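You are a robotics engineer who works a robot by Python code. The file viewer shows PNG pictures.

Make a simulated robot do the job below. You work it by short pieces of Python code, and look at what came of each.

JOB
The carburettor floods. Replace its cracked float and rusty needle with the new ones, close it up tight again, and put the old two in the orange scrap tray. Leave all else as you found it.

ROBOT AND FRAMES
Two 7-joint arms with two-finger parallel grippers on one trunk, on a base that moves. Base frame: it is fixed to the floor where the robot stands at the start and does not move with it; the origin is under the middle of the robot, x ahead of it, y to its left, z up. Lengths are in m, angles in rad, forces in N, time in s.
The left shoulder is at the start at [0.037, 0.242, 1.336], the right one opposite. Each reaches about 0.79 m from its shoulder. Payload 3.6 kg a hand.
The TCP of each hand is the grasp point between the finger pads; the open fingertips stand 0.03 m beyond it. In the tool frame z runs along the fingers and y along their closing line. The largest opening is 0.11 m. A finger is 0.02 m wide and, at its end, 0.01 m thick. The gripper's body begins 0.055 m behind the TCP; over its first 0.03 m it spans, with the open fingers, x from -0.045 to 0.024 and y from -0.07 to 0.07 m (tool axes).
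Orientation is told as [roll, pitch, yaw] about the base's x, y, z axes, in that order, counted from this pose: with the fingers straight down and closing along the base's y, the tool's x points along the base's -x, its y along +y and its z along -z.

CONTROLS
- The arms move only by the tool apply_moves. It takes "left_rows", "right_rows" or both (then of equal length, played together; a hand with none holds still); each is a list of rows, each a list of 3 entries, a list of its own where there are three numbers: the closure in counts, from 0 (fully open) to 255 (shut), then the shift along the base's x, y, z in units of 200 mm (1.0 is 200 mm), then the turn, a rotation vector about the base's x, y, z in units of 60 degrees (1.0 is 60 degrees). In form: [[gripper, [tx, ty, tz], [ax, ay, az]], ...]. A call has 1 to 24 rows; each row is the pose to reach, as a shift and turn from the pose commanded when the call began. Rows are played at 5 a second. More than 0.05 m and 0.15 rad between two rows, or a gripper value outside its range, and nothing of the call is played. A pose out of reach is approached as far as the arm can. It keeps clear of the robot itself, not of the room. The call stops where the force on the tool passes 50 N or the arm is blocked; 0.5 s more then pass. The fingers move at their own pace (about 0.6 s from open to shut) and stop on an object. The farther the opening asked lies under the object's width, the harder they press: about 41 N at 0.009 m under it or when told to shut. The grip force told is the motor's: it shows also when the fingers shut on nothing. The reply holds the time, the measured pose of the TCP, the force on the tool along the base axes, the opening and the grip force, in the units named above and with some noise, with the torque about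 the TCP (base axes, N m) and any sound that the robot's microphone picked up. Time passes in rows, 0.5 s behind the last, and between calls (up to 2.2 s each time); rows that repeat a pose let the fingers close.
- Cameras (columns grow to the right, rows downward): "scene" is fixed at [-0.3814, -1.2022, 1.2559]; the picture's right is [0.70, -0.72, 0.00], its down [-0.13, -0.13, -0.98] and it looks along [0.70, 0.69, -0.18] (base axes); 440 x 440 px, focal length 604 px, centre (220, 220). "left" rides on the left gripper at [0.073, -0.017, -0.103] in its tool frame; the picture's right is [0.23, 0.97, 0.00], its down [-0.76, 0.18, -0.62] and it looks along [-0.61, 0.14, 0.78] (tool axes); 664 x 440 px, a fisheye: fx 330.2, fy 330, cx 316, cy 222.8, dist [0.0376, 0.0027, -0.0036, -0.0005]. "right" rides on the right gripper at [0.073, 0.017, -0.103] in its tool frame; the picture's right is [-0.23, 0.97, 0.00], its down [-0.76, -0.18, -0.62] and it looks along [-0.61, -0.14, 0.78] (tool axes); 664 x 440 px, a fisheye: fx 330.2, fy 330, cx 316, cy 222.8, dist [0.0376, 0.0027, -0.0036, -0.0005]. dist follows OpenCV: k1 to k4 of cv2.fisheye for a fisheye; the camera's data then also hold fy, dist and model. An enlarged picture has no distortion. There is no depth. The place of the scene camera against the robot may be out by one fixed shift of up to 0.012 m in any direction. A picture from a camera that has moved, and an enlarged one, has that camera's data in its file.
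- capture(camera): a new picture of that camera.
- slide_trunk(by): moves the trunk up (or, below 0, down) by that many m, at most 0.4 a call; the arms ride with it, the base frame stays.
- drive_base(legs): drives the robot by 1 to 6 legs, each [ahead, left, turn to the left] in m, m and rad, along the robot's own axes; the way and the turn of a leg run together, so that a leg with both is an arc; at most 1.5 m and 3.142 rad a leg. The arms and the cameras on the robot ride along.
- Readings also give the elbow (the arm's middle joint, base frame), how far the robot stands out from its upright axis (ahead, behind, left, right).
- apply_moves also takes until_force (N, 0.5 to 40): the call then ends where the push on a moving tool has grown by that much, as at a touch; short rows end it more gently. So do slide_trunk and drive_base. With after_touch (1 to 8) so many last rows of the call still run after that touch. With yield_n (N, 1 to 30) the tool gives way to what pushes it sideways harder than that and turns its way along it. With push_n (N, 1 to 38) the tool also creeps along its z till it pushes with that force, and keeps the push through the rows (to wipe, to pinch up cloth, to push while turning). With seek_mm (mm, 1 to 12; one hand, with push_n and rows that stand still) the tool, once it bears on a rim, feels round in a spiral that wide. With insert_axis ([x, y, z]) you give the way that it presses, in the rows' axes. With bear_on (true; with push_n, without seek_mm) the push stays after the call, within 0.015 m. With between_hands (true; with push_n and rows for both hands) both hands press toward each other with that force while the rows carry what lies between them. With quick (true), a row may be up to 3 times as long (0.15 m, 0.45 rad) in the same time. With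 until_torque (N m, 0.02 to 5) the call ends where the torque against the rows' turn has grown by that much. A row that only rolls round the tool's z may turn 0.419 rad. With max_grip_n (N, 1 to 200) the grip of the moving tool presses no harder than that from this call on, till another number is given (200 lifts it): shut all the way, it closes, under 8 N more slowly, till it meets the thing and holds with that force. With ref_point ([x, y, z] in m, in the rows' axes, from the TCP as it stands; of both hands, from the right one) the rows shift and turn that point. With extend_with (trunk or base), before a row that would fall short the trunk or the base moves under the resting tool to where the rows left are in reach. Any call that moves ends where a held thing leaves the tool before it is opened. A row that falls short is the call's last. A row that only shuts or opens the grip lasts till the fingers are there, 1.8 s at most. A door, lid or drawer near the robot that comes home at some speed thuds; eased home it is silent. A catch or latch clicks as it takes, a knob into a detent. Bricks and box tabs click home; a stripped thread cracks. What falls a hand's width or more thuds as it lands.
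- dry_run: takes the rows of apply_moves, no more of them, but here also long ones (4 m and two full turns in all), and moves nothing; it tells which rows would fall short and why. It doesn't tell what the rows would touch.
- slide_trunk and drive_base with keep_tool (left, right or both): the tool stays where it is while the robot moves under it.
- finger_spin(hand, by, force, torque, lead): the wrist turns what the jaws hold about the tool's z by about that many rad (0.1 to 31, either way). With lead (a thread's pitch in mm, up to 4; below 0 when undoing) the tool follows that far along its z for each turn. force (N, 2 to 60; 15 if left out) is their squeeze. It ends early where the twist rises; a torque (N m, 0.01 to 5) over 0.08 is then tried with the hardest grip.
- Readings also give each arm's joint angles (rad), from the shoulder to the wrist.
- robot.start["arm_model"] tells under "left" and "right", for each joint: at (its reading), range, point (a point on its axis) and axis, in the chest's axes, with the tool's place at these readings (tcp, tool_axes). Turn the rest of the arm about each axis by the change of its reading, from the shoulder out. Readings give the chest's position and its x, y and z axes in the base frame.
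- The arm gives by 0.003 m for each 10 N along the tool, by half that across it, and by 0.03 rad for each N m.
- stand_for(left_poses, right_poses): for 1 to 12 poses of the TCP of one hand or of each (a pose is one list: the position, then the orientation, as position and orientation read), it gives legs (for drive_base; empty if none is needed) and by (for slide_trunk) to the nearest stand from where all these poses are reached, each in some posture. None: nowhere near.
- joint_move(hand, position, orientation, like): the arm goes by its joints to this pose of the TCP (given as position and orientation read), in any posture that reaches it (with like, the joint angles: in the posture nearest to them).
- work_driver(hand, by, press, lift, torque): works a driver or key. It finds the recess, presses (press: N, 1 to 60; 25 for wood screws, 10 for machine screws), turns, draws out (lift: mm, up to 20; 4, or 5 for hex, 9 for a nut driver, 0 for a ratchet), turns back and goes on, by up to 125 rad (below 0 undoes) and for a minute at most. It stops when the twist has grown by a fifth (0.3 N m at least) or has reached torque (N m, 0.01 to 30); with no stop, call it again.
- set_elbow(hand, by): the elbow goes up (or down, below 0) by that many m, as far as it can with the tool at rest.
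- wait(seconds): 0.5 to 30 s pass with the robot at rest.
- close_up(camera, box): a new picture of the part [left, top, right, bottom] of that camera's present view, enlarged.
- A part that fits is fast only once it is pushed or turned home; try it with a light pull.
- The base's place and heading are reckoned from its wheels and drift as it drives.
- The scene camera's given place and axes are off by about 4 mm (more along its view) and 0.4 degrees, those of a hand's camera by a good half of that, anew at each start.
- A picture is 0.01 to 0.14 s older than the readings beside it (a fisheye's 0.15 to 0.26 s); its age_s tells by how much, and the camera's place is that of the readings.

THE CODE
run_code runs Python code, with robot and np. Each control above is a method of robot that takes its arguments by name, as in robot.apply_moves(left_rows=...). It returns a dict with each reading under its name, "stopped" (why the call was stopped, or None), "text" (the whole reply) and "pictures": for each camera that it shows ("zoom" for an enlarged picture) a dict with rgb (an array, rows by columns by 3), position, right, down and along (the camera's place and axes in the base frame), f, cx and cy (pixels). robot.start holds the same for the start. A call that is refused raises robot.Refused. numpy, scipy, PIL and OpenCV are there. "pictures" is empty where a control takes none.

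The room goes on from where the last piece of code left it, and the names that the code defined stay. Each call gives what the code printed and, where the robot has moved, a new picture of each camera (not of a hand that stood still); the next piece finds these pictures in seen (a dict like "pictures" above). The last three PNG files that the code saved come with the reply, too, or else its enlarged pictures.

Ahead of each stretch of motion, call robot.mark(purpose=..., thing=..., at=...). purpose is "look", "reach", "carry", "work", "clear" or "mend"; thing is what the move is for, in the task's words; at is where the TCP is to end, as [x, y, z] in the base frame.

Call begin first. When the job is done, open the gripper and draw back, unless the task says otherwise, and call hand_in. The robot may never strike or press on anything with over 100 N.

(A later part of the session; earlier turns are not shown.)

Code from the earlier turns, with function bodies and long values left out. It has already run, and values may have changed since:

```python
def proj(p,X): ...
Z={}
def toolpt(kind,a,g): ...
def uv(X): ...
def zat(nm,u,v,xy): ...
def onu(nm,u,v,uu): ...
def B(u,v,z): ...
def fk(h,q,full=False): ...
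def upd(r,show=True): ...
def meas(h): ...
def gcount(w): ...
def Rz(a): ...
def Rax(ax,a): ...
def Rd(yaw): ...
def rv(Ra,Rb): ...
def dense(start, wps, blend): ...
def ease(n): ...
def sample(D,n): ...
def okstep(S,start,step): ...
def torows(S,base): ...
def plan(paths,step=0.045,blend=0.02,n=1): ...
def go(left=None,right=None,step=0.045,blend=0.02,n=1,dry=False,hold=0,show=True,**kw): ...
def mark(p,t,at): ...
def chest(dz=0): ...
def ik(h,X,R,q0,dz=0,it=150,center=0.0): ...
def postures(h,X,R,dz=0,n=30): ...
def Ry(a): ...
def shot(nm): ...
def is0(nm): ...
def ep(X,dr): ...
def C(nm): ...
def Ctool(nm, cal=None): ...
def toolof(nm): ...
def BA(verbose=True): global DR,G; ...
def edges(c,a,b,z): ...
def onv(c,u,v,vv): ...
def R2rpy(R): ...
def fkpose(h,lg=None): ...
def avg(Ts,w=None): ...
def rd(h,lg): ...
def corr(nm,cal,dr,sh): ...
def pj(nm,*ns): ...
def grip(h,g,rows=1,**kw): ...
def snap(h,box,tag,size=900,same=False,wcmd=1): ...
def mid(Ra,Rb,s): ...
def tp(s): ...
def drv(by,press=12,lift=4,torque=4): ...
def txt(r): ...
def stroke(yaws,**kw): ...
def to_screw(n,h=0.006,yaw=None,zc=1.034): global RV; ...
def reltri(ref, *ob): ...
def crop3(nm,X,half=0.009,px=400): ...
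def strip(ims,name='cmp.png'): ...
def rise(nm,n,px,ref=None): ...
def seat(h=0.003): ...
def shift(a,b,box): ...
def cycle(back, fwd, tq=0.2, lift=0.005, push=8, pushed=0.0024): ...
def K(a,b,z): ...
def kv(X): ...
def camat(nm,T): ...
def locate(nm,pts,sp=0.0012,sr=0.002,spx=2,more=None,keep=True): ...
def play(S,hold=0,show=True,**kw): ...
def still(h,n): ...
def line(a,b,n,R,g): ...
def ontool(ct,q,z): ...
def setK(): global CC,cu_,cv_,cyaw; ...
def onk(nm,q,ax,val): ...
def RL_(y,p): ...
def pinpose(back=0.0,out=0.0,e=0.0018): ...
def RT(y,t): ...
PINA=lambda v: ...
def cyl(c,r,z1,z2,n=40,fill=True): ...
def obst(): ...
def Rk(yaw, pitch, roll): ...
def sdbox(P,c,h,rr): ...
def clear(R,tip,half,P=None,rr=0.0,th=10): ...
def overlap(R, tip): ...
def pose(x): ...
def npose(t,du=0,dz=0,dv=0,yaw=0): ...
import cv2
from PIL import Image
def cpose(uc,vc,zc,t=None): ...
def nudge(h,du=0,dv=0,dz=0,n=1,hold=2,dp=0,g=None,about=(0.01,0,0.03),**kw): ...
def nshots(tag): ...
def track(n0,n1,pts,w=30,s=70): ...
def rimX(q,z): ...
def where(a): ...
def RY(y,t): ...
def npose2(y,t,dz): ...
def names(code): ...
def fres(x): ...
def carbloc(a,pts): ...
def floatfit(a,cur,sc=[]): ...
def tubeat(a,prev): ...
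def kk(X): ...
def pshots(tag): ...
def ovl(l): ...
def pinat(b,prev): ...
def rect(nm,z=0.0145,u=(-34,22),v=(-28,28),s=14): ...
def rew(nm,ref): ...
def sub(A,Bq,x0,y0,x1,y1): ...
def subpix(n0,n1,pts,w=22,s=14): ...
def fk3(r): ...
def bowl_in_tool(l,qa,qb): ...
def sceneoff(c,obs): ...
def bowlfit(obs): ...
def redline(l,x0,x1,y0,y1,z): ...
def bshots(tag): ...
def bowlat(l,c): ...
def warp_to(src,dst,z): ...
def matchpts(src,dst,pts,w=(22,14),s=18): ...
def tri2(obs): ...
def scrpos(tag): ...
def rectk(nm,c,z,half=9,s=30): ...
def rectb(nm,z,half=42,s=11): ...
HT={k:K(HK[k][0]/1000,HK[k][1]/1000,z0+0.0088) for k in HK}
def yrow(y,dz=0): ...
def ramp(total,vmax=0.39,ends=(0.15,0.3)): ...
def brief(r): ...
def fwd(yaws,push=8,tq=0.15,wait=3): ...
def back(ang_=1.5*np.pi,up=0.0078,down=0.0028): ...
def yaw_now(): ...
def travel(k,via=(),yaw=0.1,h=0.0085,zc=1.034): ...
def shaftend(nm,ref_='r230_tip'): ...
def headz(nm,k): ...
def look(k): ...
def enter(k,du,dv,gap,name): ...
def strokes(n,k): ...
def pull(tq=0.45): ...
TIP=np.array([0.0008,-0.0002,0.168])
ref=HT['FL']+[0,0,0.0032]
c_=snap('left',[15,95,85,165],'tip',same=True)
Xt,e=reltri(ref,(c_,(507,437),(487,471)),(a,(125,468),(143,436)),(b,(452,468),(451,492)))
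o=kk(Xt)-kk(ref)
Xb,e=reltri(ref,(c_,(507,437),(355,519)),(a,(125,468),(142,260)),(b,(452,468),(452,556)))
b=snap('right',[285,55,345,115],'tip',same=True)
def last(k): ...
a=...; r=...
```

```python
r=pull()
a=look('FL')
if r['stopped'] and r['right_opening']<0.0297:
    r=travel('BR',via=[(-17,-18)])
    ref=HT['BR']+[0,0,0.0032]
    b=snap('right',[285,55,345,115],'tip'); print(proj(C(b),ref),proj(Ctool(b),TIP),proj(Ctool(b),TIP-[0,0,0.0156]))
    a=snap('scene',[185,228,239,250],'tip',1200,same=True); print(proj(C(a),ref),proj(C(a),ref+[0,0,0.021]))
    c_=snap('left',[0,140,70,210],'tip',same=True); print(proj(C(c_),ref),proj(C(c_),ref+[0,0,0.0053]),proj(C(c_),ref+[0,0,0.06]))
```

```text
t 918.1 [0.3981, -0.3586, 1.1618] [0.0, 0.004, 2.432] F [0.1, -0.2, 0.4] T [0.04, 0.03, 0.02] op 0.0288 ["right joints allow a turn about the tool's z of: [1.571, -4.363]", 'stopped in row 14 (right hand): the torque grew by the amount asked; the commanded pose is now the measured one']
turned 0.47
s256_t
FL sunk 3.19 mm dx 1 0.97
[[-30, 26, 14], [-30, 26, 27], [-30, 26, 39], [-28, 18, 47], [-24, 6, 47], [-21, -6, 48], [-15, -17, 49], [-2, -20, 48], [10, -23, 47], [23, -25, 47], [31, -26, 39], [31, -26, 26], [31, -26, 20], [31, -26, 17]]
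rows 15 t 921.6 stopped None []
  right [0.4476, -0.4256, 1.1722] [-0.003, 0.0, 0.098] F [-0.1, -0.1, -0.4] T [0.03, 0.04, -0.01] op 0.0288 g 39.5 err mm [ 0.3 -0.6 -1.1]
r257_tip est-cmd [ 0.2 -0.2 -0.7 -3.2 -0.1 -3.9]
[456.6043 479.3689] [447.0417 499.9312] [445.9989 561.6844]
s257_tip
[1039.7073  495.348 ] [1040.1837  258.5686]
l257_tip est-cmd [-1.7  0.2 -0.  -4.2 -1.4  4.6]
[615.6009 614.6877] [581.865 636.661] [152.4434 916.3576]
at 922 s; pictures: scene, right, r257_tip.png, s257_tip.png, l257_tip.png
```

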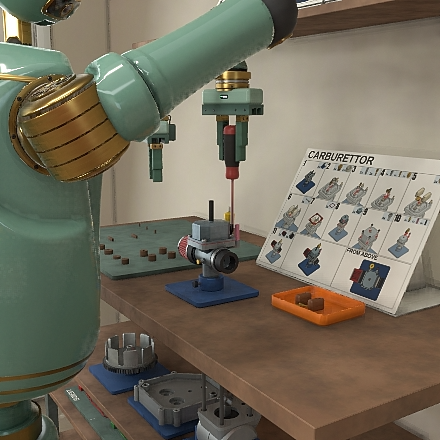

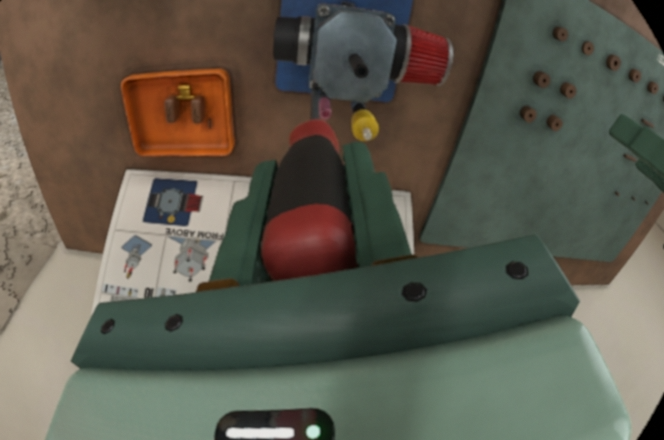

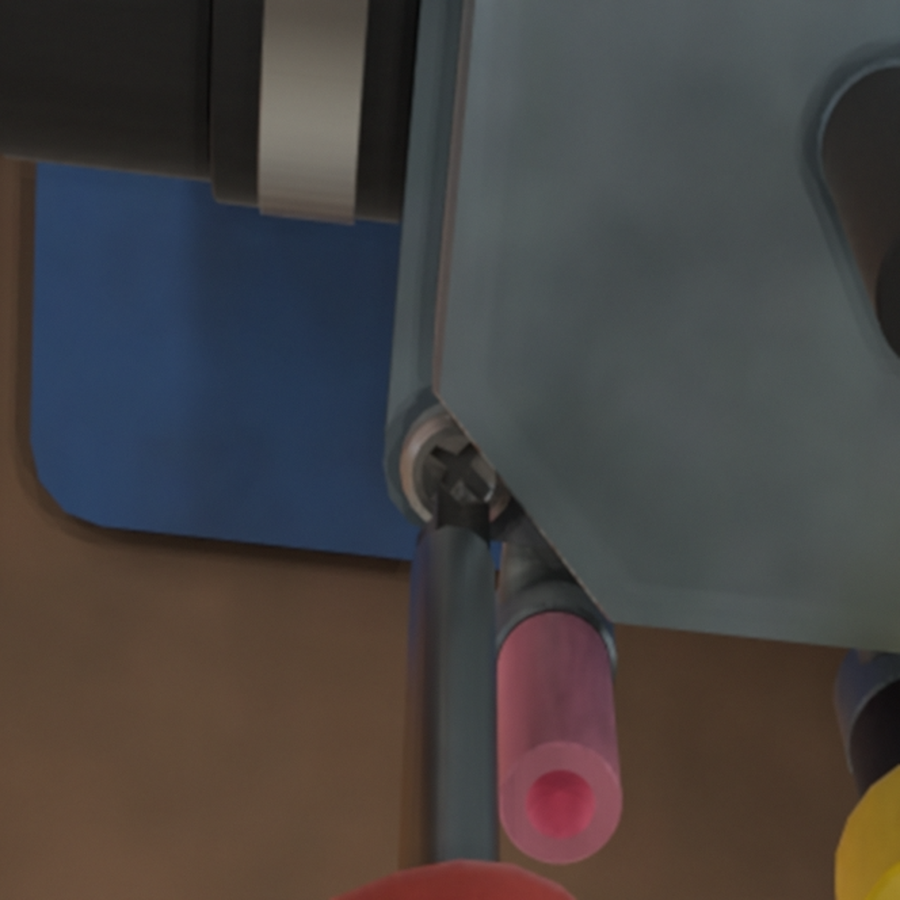

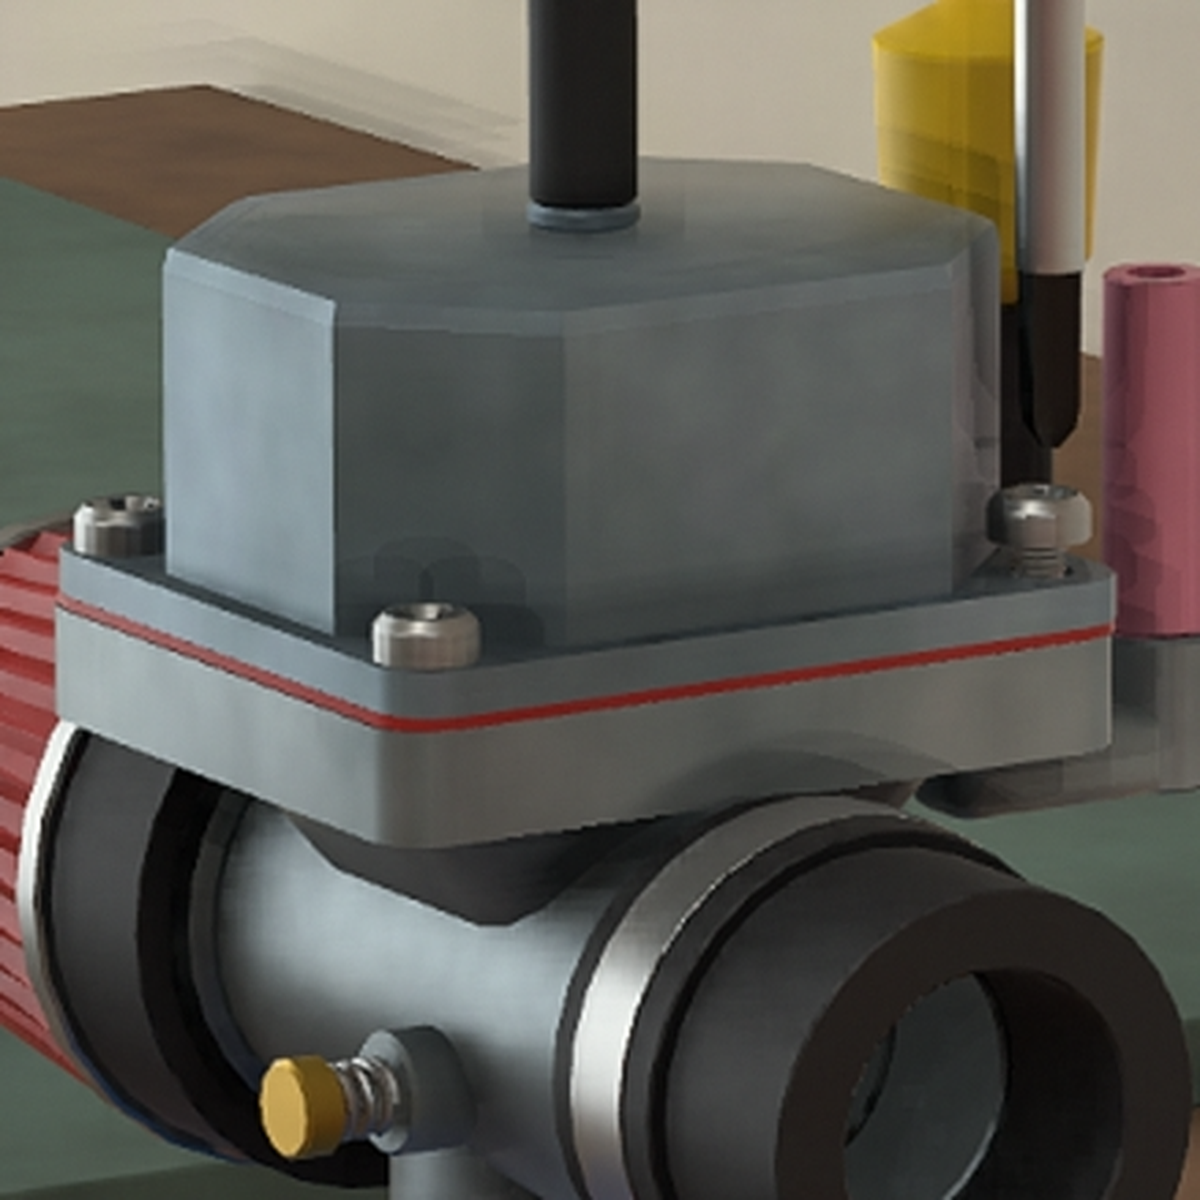

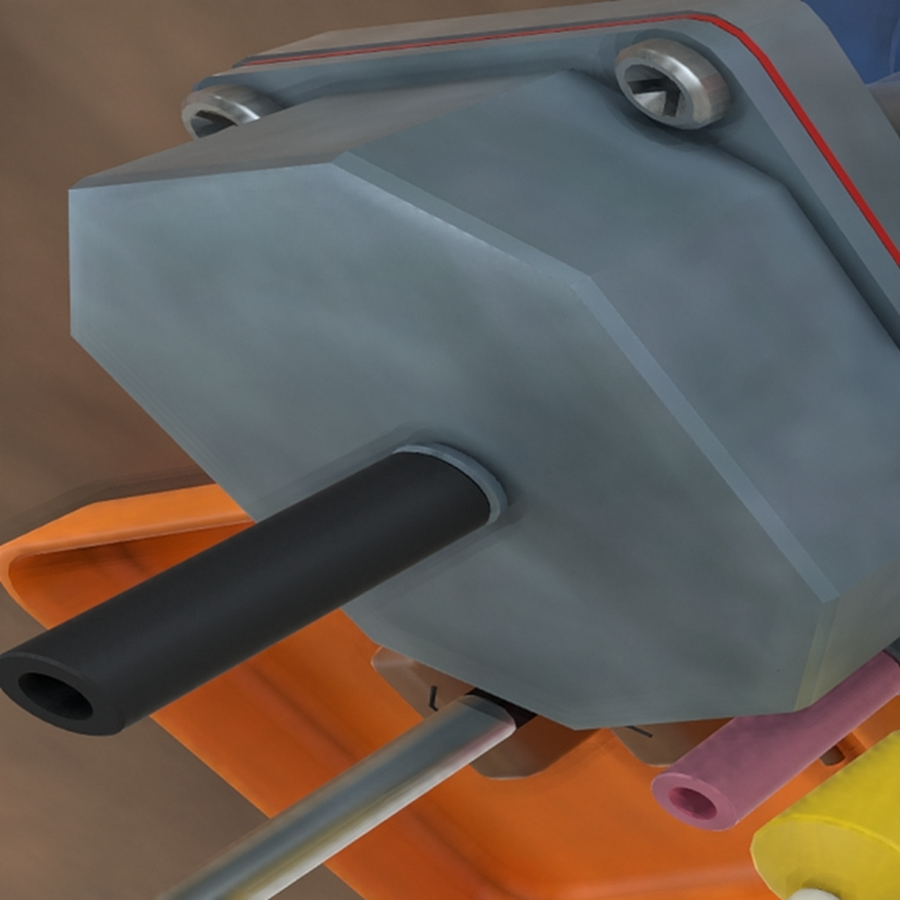

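```python
Xb,e=reltri(ref,(a,(1040,493),(1051,271)),(b,(457,474),(452,556))); o=kk(Xb)-kk(ref); print(o,e)
r=enter('BR',-o[0]*0.9,-o[1]*0.9,o[2]-15.7,'back right')
a=look('BR')
```

```text
[ 0.62 -0.32 19.63] [0.0002, 0.0002]
  t 926.9 [0.4473, -0.4237, 1.1643] [-0.001, 0.004, 1.183] F [0.0, -0.6, 5.3] T [-0.09, 0.1, 0.02] op 0.0288 ["right joints allow a turn about the tool's z of: [0.524, -5.411]"]
s258_t
BR sunk 0.62 mm dx 0 0.9
at 927 s; pictures: scene, right, s258_t.png
```

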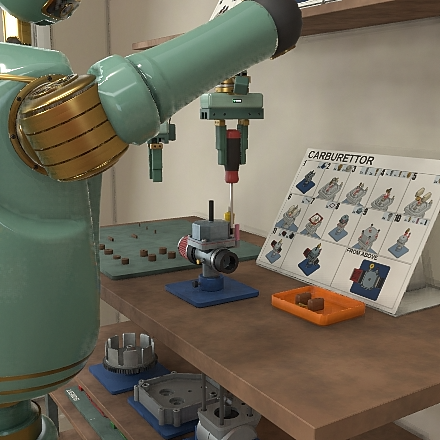

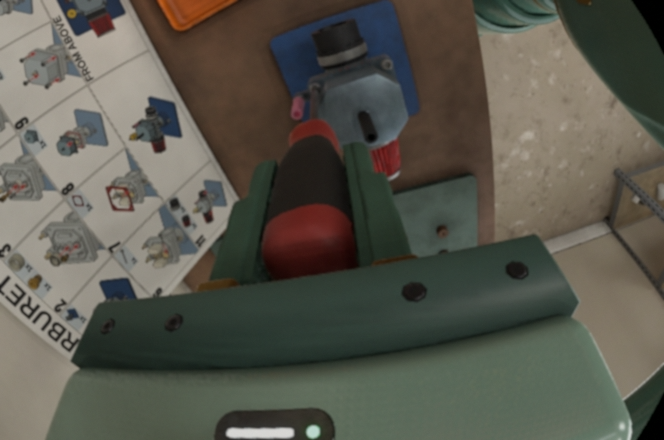

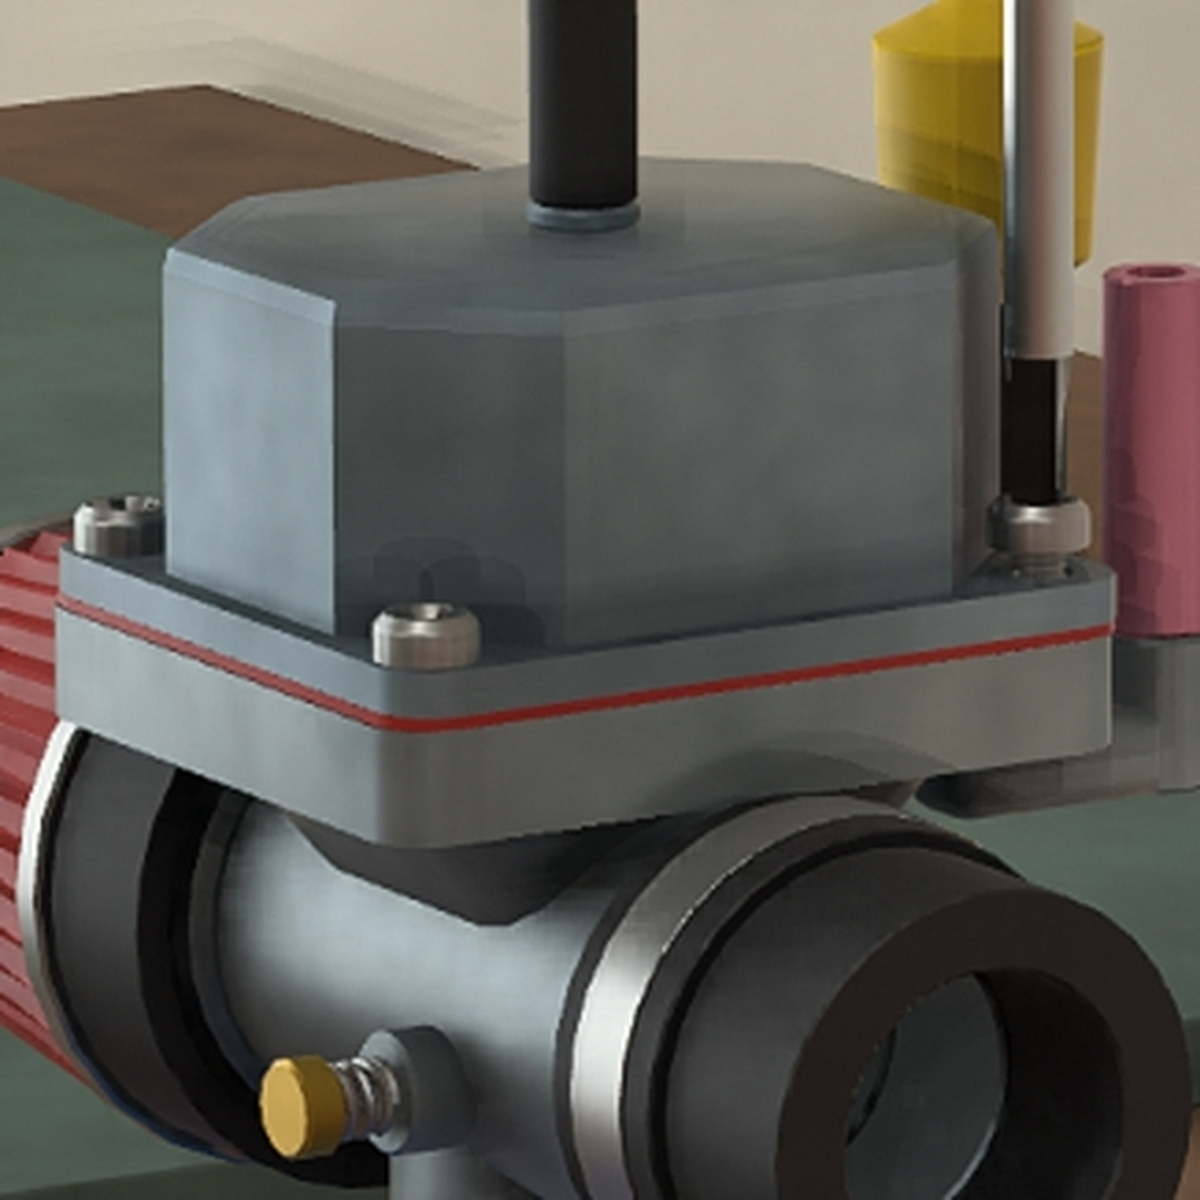

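```python
r,a=strokes(4,'BR')
if not r['stopped']:
    r=back()
    ys=list(-np.cumsum([0.15,0.25,0.3,0.3,0.2]+[0.17]*18))
    r=fwd(ys,push=12,tq=0.2,wait=1)
    a=look('BR')
```

```text
t 931.0 [0.4471, -0.4256, 1.1649] [-0.001, 0.003, -0.392] F [-0.2, -0.3, 0.2] T [-0.02, 0.1, -0.05] op 0.0288 ["right joints allow a turn about the tool's z of: [5.236, -0.698]"]
  t 934.5 [0.4466, -0.425, 1.1638] [-0.004, 0.0, 1.182] F [-0.7, -0.7, 8.3] T [-0.18, 0.13, 0.03] op 0.0288 ["right joints allow a turn about the tool's z of: [0.524, -5.411]"]
s259_t
BR sunk 1.15 mm dx 0 0.86
  t 938.5 [0.4476, -0.4251, 1.164] [-0.004, 0.004, -0.39] F [0.3, 0.1, 0.9] T [0.02, 0.05, -0.02] op 0.0288 ["right joints allow a turn about the tool's z of: [5.236, -0.698]"]
  t 942.0 [0.4462, -0.4236, 1.1638] [0.0, 0.004, 1.183] F [-0.7, 0.6, 5.1] T [-0.03, 0.12, 0.01] op 0.0288 ["right joints allow a turn about the tool's z of: [0.524, -5.411]"]
s260_t
BR sunk 1.77 mm dx 0 0.85
  t 945.8 [0.446, -0.4241, 1.1638] [-0.003, 0.0, -0.389] F [0.0, 0.8, -0.4] T [0.12, 0.05, 0.05] op 0.0288 ["right joints allow a turn about the tool's z of: [5.236, -0.698]"]
  t 949.2 [0.4472, -0.4247, 1.164] [0.001, 0.003, 1.185] F [-0.1, -1.1, 5.5] T [-0.01, 0.08, 0.01] op 0.0288 ["right joints allow a turn about the tool's z of: [0.524, -5.411]"]
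s261_t
BR sunk 2.39 mm dx 0 0.87
  t 953.1 [0.4482, -0.4263, 1.1636] [-0.002, 0.006, -0.39] F [-1.2, 0.7, 1.0] T [0.08, 0.07, -0.01] op 0.0288 ["right joints allow a turn about the tool's z of: [5.236, -0.698]"]
  t 956.5 [0.448, -0.4249, 1.1621] [0.002, -0.001, 1.184] F [-0.6, -1.1, 7.3] T [0.0, 0.15, -0.01] op 0.0288 ["right joints allow a turn about the tool's z of: [0.524, -5.411]"]
s262_t
BR sunk 3.01 mm dx 0 0.88
  t 960.4 [0.4474, -0.4252, 1.1629] [-0.004, 0.006, -0.396] F [-1.7, -0.6, -0.2] T [0.01, 0.1, -0.01] op 0.0288 ["right joints allow a turn about the tool's z of: [5.236, -0.698]"]
  t 964.1 [0.4474, -0.4251, 1.1626] [-0.002, -0.007, -3.07] F [0.0, -0.8, -0.3] T [-0.01, 0.02, 0.01] op 0.0288 ["right joints allow a turn about the tool's z of: [2.618, -3.316]", 'stopped in row 16 (right hand): the torque grew by the amount asked; the commanded pose is now the measured one']
s263_t
BR sunk 3.27 mm dx 0 0.85
at 964 s; pictures: scene, right, s261_t.png, s262_t.png, s263_t.png
```

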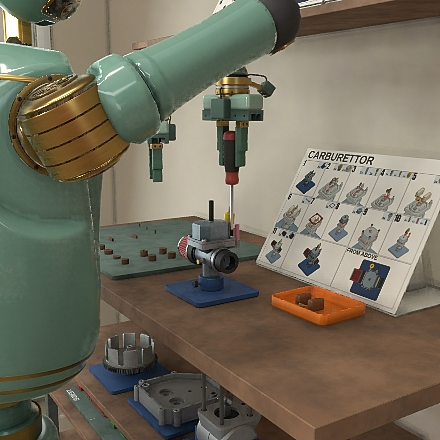

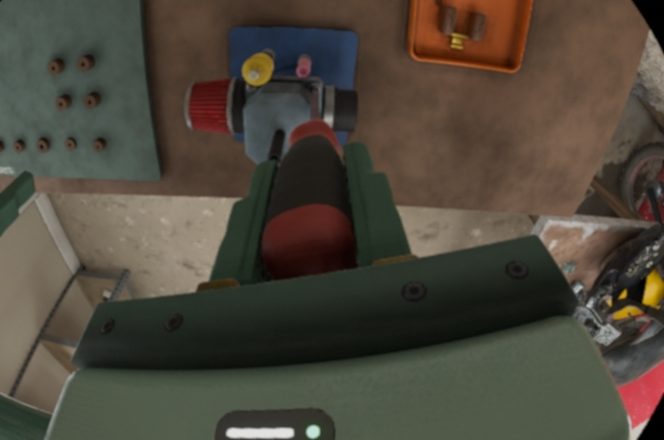

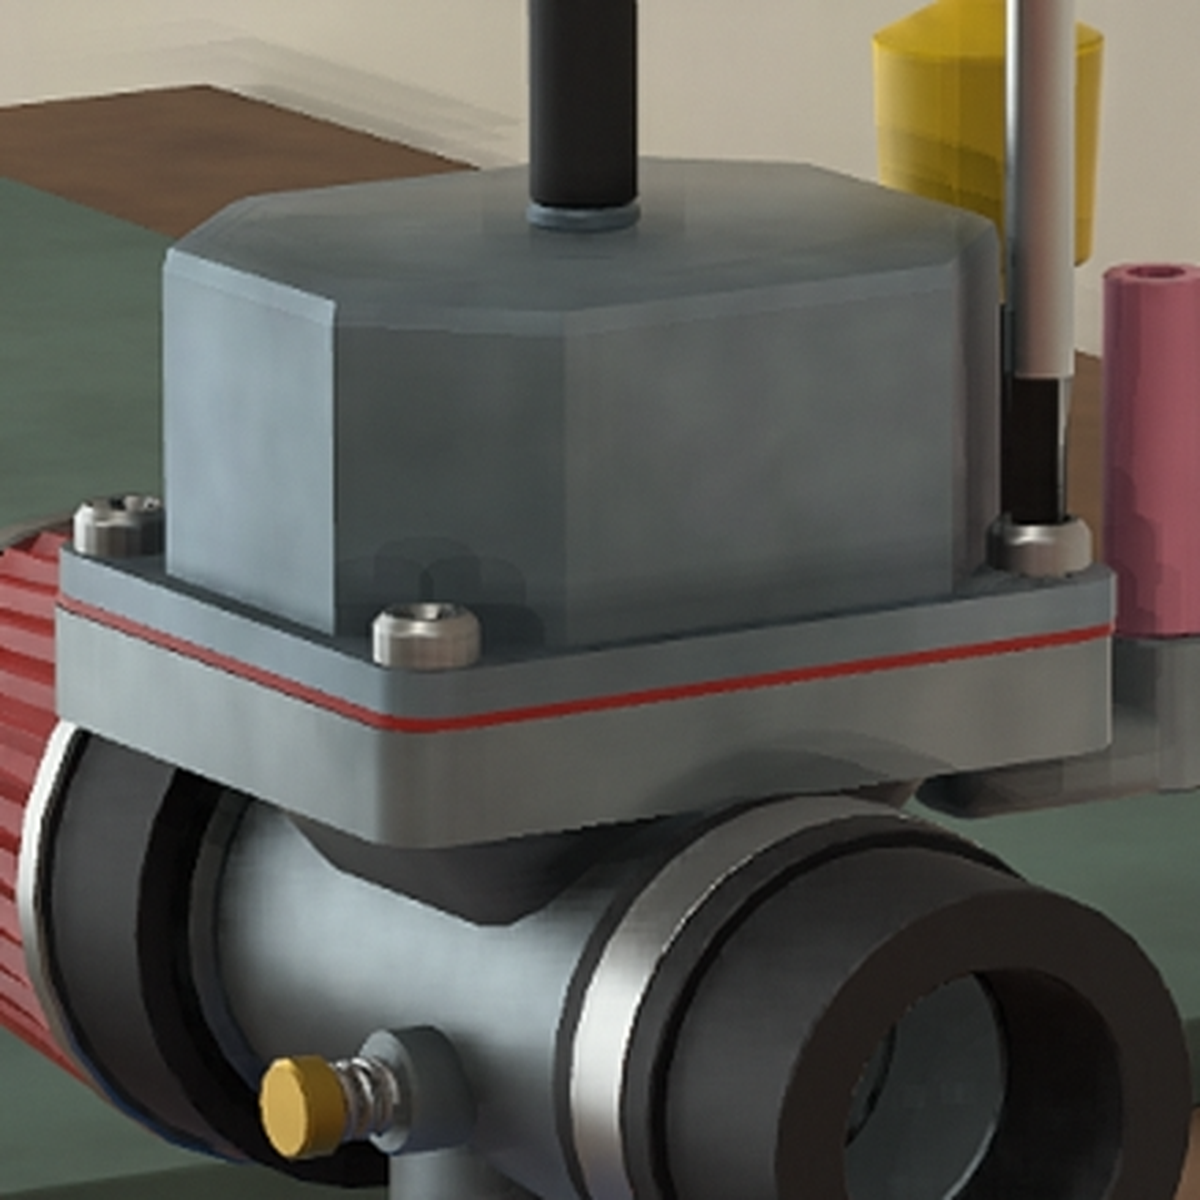

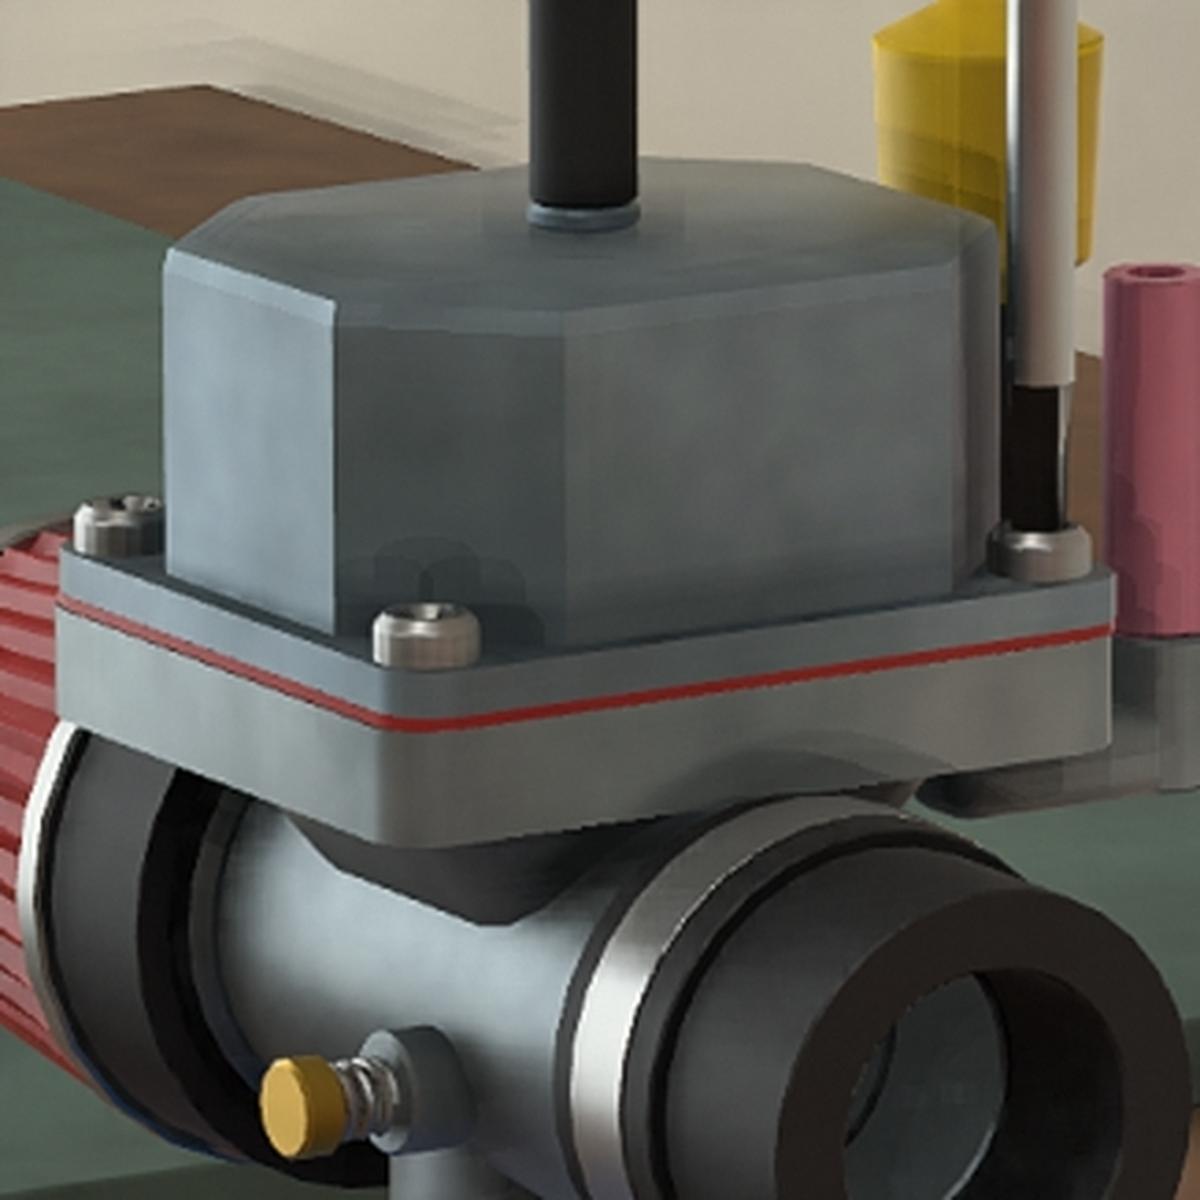

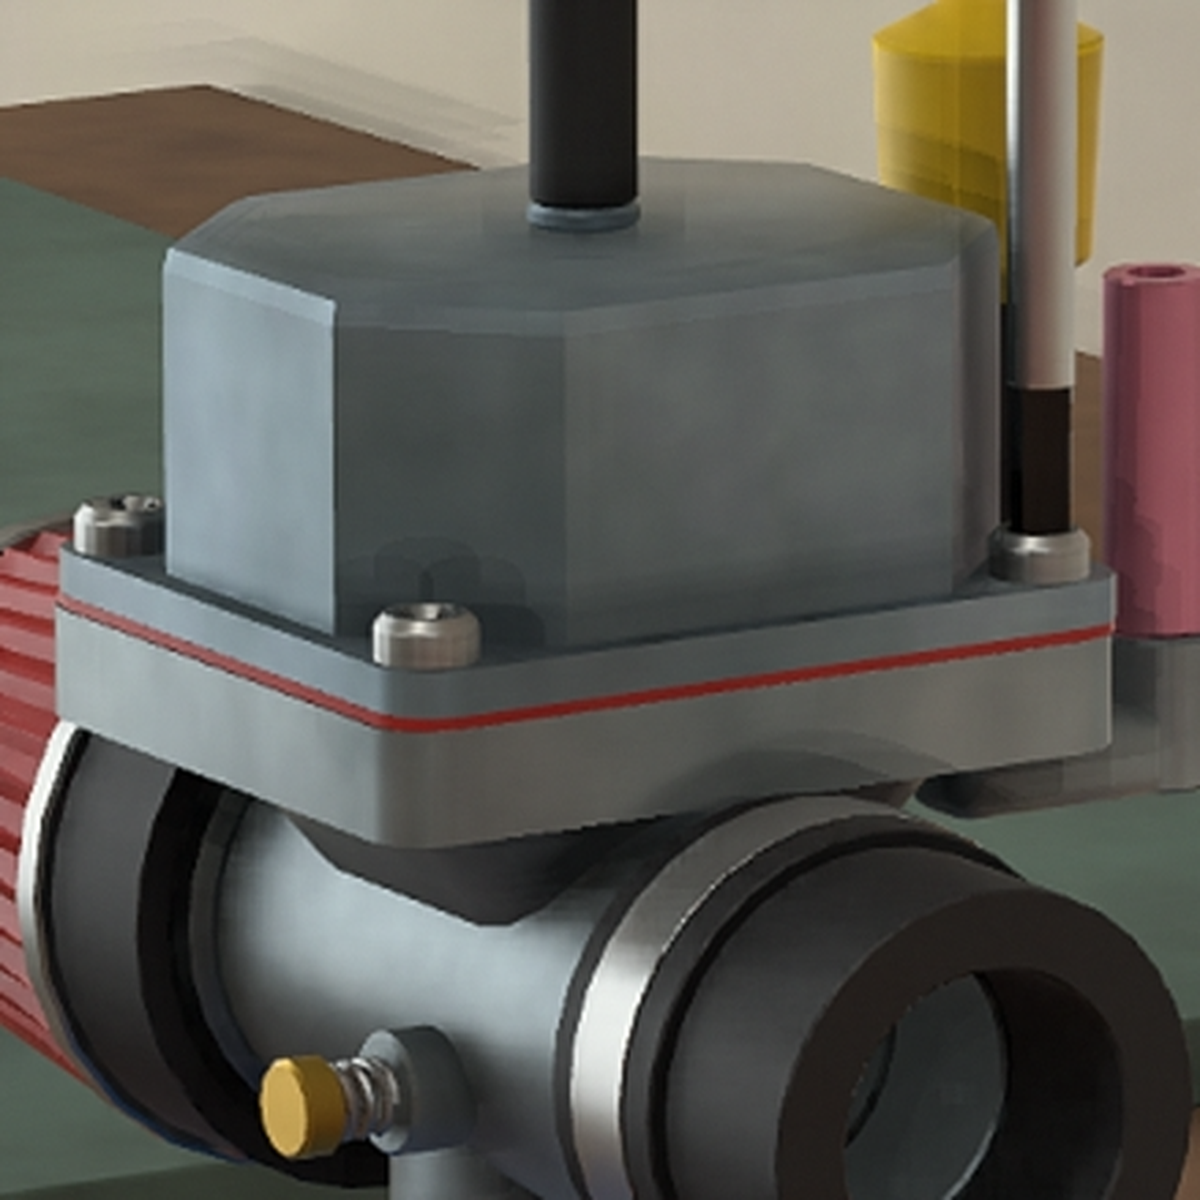

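```python
r=pull()
a=look('BR')
print([(k,int(Z[k]['f'])) for k in Z if k[0]=='s' and (not k[1].isdigit() or int(k[1:].split('_')[0])<16)])
ref_=rew('s_carb',a)
def sub(A,Bq,box,m=8):
    x0,y0,x1,y1=box
    def g(I):
        I=cv2.GaussianBlur(cv2.cvtColor(I,cv2.COLOR_RGB2GRAY).astype(np.float32),(0,0),2.0); return cv2.Sobel(I,cv2.CV_32F,0,1,ksize=3)
    A,Bq=g(A),g(Bq); R=cv2.matchTemplate(Bq[y0-m:y1+m,x0-m:x1+m],A[y0:y1,x0:x1],cv2.TM_CCOEFF_NORMED); j,i=np.unravel_index(R.argmax(),R.shape)
    f=lambda l,c,r:0.5*(l-r)/(l-2*c+r)
    try: return round(i-m+f(*R[j,i-1:i+2]),2),round(j-m+f(*R[j-1:j+2,i]),2),round(float(R.max()),2)
    except Exception: return None
for nm,box in dict(FR=(378,595,478,680),FRbot=(380,650,476,680),FL=(78,488,150,565),BRbot=(1000,565,1090,595),body=(380,825,520,865),knob=(260,1045,340,1165),pink=(1110,255,1190,295),bowl=(170,240,330,320)).items(): print(nm,sub(ref_,Z[a]['rgb'],box))
Image.fromarray(np.vstack([ref_[450:800],Z[a]['rgb'][450:800]])).save('cmp2.png')
```

```text
t 969.8 [0.4472, -0.4251, 1.1626] [0.001, -0.003, 2.73] F [-0.4, -0.4, -0.2] T [0.0, 0.02, 0.02] op 0.0288 ["right joints allow a turn about the tool's z of: [2.094, -3.84]", 'stopped in row 14 (right hand): the torque grew by the amount asked; the commanded pose is now the measured one']
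turned 0.483
s264_t
BR sunk 3.27 mm dx 0 0.88
[('s_drv', 7092), ('s_carb', 7092), ('s_mat', 5910), ('s_base', 2417), ('s_rf', 5319), ('s_lf', 7092), ('s_all', 1208), ('s7_drv', 7253), ('s10_tip', 7253), ('s11_u0', 7253), ('s12_u', 7253), ('s13_u0', 7253), ('s14_u', 7253), ('s15_u', 7253)]
FR (np.float64(-3.06), np.float64(-0.78), 0.82)
FRbot (np.float64(-2.11), np.float64(-1.15), 0.82)
FL (np.float64(0.73), np.float64(-0.95), 0.89)
BRbot (np.float64(4.05), np.float64(-1.94), 0.65)
body (np.float64(-1.32), np.float64(-1.01), 0.93)
knob (np.float64(-1.81), np.float64(-1.13), 0.9)
pink (np.float64(1.88), np.float64(-1.91), 0.76)
bowl (np.float64(7.32), np.float64(-0.15), 0.94)
at 970 s; pictures: scene, right, s264_t.png, cmp2.png
```

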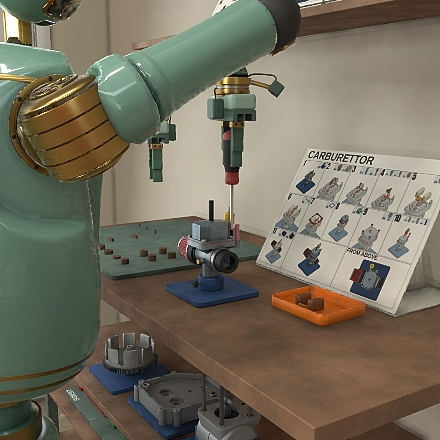

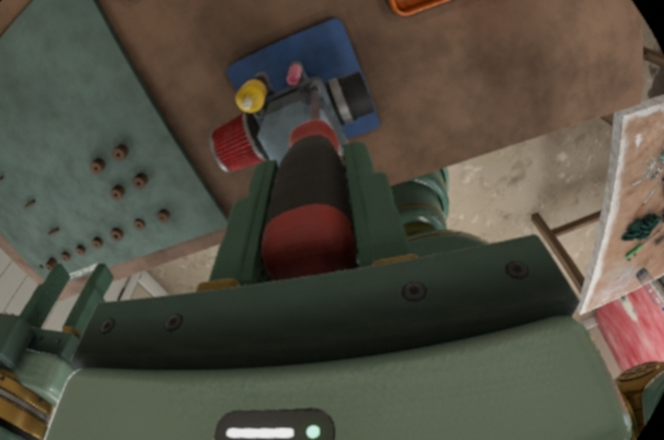

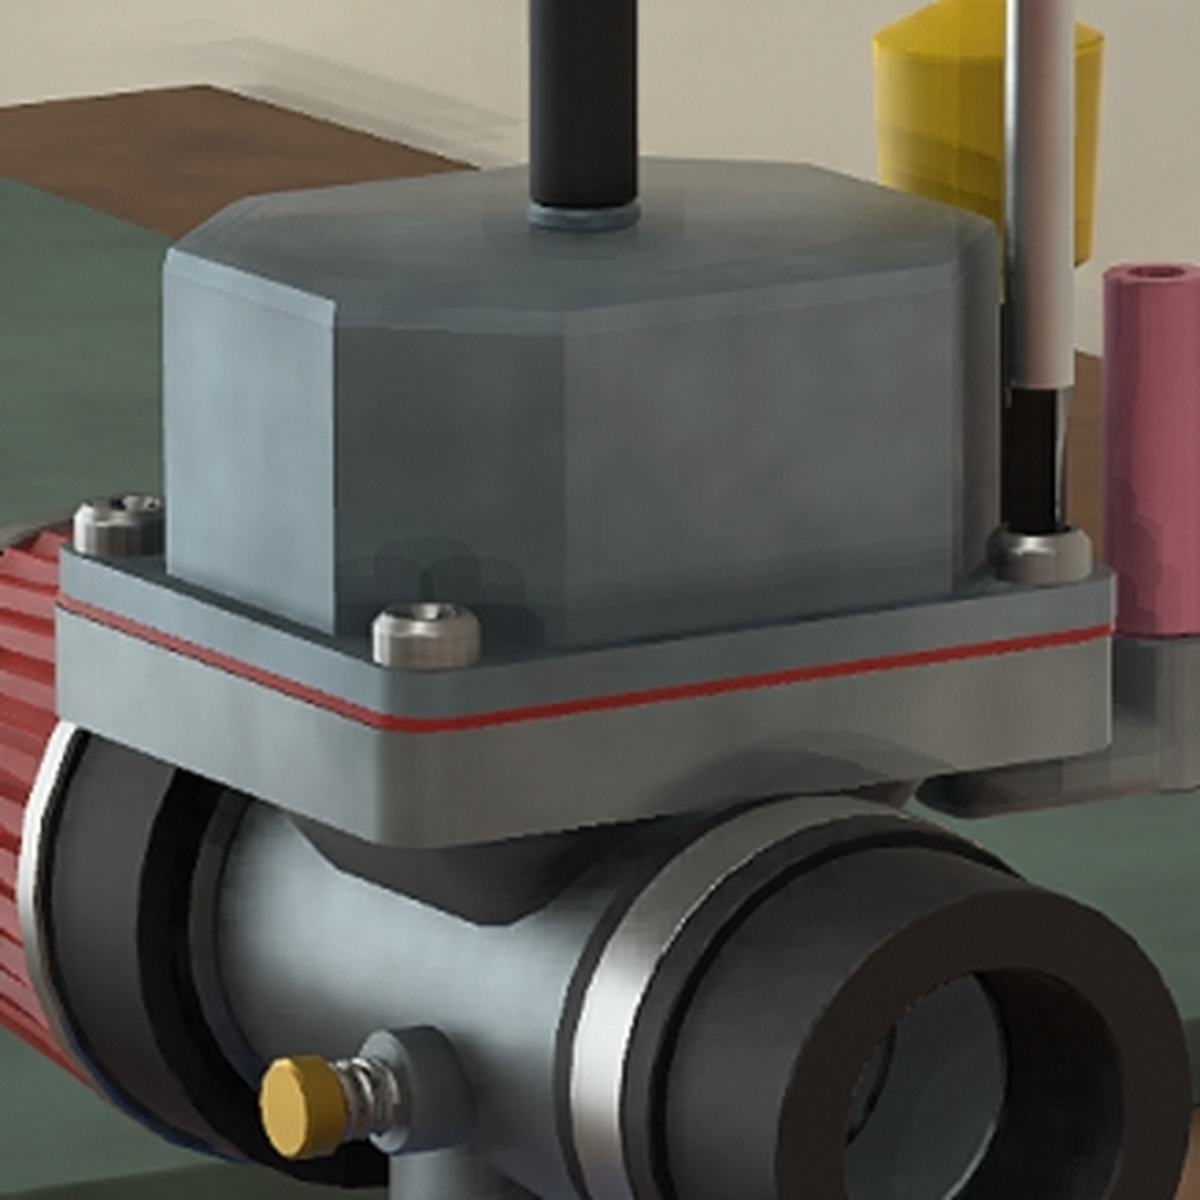

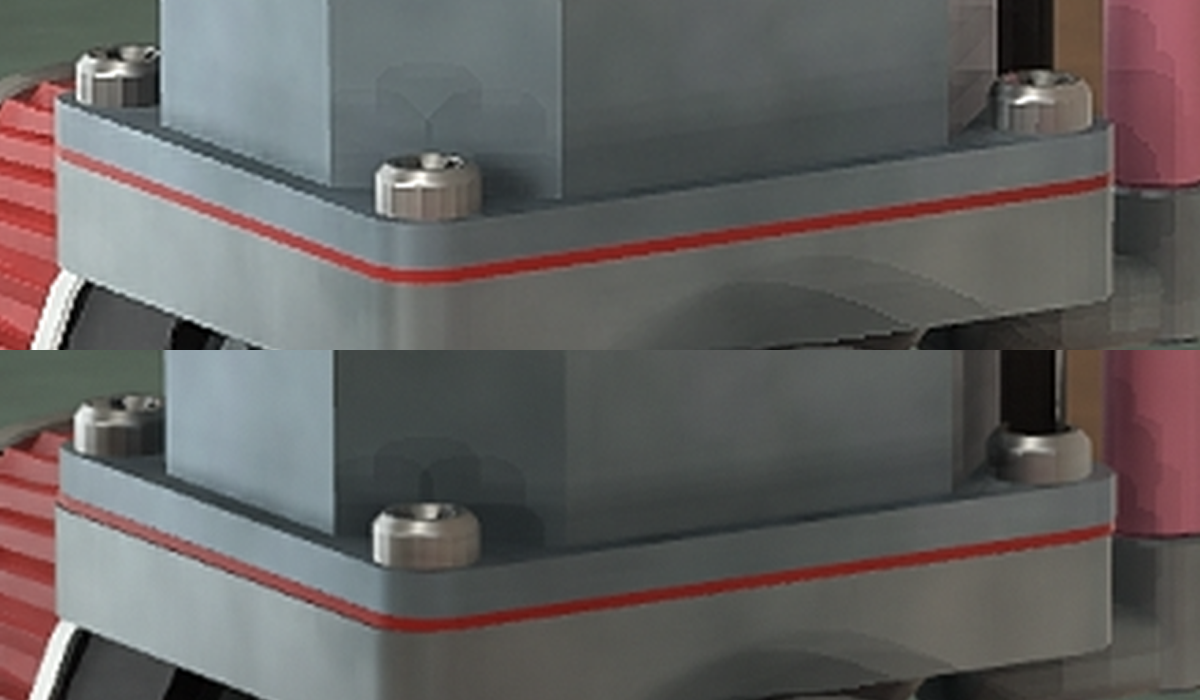

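```python
sk=[k for k in Z if k[0]=='s' and k[1].isdigit() and 9<int(k[1:].split('_')[0])<44]
REF='s264_t'
def rise(k,base,box,big=45):
    A=rew(base,REF); Bq=rew(k,REF); x0,y0,x1,y1=box
    def g(I):
        I=cv2.GaussianBlur(cv2.cvtColor(I,cv2.COLOR_RGB2GRAY).astype(np.float32),(0,0),2.0); return cv2.Sobel(I,cv2.CV_32F,0,1,ksize=3)
    A,Bq=g(A),g(Bq); R=cv2.matchTemplate(Bq[y0-big:y1+6,x0-2:x1+2],A[y0:y1,x0:x1],cv2.TM_CCOEFF_NORMED); col=R.max(1); j=int(col.argmax())
    if 0<j<len(col)-1: j=j+0.5*(col[j-1]-col[j+1])/(col[j-1]-2*col[j]+col[j+1])
    return big-j,col.max()
for k in sk:
    out=[]
    for nm,box,s in (('FR',(372,598,402,640),11.4),('FL',(72,490,100,530),10.9),('BR',(1066,516,1096,556),11.0)):
        try:
            d,q=rise(k,'s_carb',box); d0,q0=rise(k,'s_carb',(380,825,520,865),big=6); out.append('%s %.2f (%.2f)'%(nm,(d-d0)/s,q))
        except Exception as e: out.append(nm+' -')
    print(k,out)
```

```text
s10_tip ['FR 0.01 (0.93)', 'FL -0.00 (0.98)', 'BR 0.01 (0.91)']
s11_u0 ['FR 0.01 (0.94)', 'FL 0.00 (0.96)', 'BR 0.07 (0.89)']
s12_u ['FR 1.67 (0.93)', 'FL -0.00 (0.96)', 'BR 0.07 (0.86)']
s13_u0 ['FR 1.67 (0.94)', 'FL -0.00 (0.96)', 'BR 0.06 (0.89)']
s14_u ['FR 3.17 (0.86)', 'FL -0.00 (0.96)', 'BR 0.07 (0.87)']
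s15_u ['FR 3.29 (0.90)', 'FL -0.01 (0.96)', 'BR 0.06 (0.91)']
s16_u ['FR 3.08 (0.81)', 'FL 4.00 (0.00)', 'BR 3.97 (0.00)']
s17_u ['FR 3.08 (0.81)', 'FL 4.00 (0.00)', 'BR 3.97 (0.00)']
s19_u ['FR 3.95 (0.00)', 'FL 4.13 (0.00)', 'BR 0.03 (0.90)']
s20_u ['FR 3.21 (0.87)', 'FL -0.05 (0.91)', 'BR 1.39 (0.78)']
s21_u ['FR 3.22 (0.87)', 'FL -0.04 (0.91)', 'BR 3.19 (0.80)']
s22_u ['FR 3.22 (0.87)', 'FL -0.04 (0.91)', 'BR 3.35 (0.72)']
s23_u ['FR 3.23 (0.88)', 'FL -0.01 (0.89)', 'BR 3.29 (0.85)']
s28_u ['FR 3.23 (0.89)', 'FL 0.03 (0.91)', 'BR 4.09 (0.00)']
s30_u ['FR 3.23 (0.90)', 'FL 0.12 (0.93)', 'BR 4.10 (0.00)']
s31_u ['FR 3.23 (0.90)', 'FL 1.92 (0.89)', 'BR 4.09 (0.00)']
s32_u ['FR 3.23 (0.90)', 'FL 3.17 (0.89)', 'BR 4.09 (0.00)']
s34_bowl ['FR 3.23 (0.93)', 'FL 3.19 (0.86)', 'BR 3.31 (0.77)']
s36_bowl ['FR 3.49 (0.86)', 'FL 3.35 (0.84)', 'BR 3.39 (0.80)']
s37_bowl ['FR 3.79 (0.84)', 'FL 3.60 (0.90)', 'BR 3.37 (0.63)']
s38_bowl ['FR 3.73 (0.26)', 'FL 0.58 (0.53)', 'BR 3.68 (0.81)']
s39_bowl ['FR 3.21 (0.90)', 'FL 3.23 (0.92)', 'BR 3.33 (0.78)']
s40_u ['FR 3.21 (0.89)', 'FL 3.22 (0.92)', 'BR 3.36 (0.88)']
at 970 s; pictures: none, as the robot has not moved
```

```python
def rise2(k,base,box,s,big=45):
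    d,q=rise(k,base,box,big); d0,q0=rise(k,base,(380,825,520,865),big=6); return round((d-d0)/s,3),round(float(q),2)
BX=dict(FR=((372,598,392,672),11.4),FL=((72,490,92,560),10.9),BR=((1074,516,1096,585),11.0))
for k,pics,fin in (('FR',['s232_t1','s233_t','s234_t','s235_t','s236_t','s237_t','s238_t','s239_t','s240_t'],'s264_t'),('FL',['s250_t','s251_t','s252_t','s253_t','s254_t','s255_t','s256_t'],'s264_t'),('BR',['s258_t','s259_t','s260_t','s261_t','s262_t','s263_t'],'s264_t')):
    print(k,[rise2(p,fin,*BX[k]) for p in pics])
print('FL at the start',[ (p,rise2(p,'s28_u',*BX['FL'])) for p in ('s23_u','s30_u')],[ (p,rise2(p,'s264_t',*BX['FL'])) for p in ('s_carb','s10_tip','s15_u','s28_u','s30_u')])
print('FR at the start',[ (p,rise2(p,'s264_t',*BX['FR'])) for p in ('s_carb','s10_tip','s11_u0')])
```

```text
FR [(np.float32(2.593), 0.94), (np.float32(1.995), 0.94), (np.float32(1.404), 0.94), (np.float32(0.8), 0.95), (np.float32(0.19), 0.97), (np.float32(0.017), 0.98), (np.float32(0.006), 0.97), (np.float32(0.002), 0.98), (np.float32(-0.011), 0.99)]
FL [(np.float32(2.695), 0.87), (np.float32(2.085), 0.86), (np.float32(1.499), 0.88), (np.float32(0.881), 0.83), (np.float32(0.235), 0.92), (np.float32(0.01), 0.99), (np.float32(0.013), 1.0)]
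BR [(np.float32(2.676), 0.86), (np.float32(2.092), 0.88), (np.float32(1.464), 0.88), (np.float32(0.865), 0.91), (np.float32(0.248), 0.96), (np.float32(0.011), 0.97)]
FL at the start [('s23_u', (np.float32(-0.006), 0.98)), ('s30_u', (np.float32(0.1), 0.98))] [('s_carb', (np.float32(0.002), 0.91)), ('s10_tip', (np.float32(-0.011), 0.94)), ('s15_u', (np.float32(-0.013), 0.93)), ('s28_u', (np.float32(-0.014), 0.94)), ('s30_u', (np.float32(0.098), 0.92))]
FR at the start [('s_carb', (np.float32(-0.007), 0.93)), ('s10_tip', (np.float32(0.02), 0.96)), ('s11_u0', (np.float32(0.002), 0.96))]
at 970 s; pictures: none, as the robot has not moved
```

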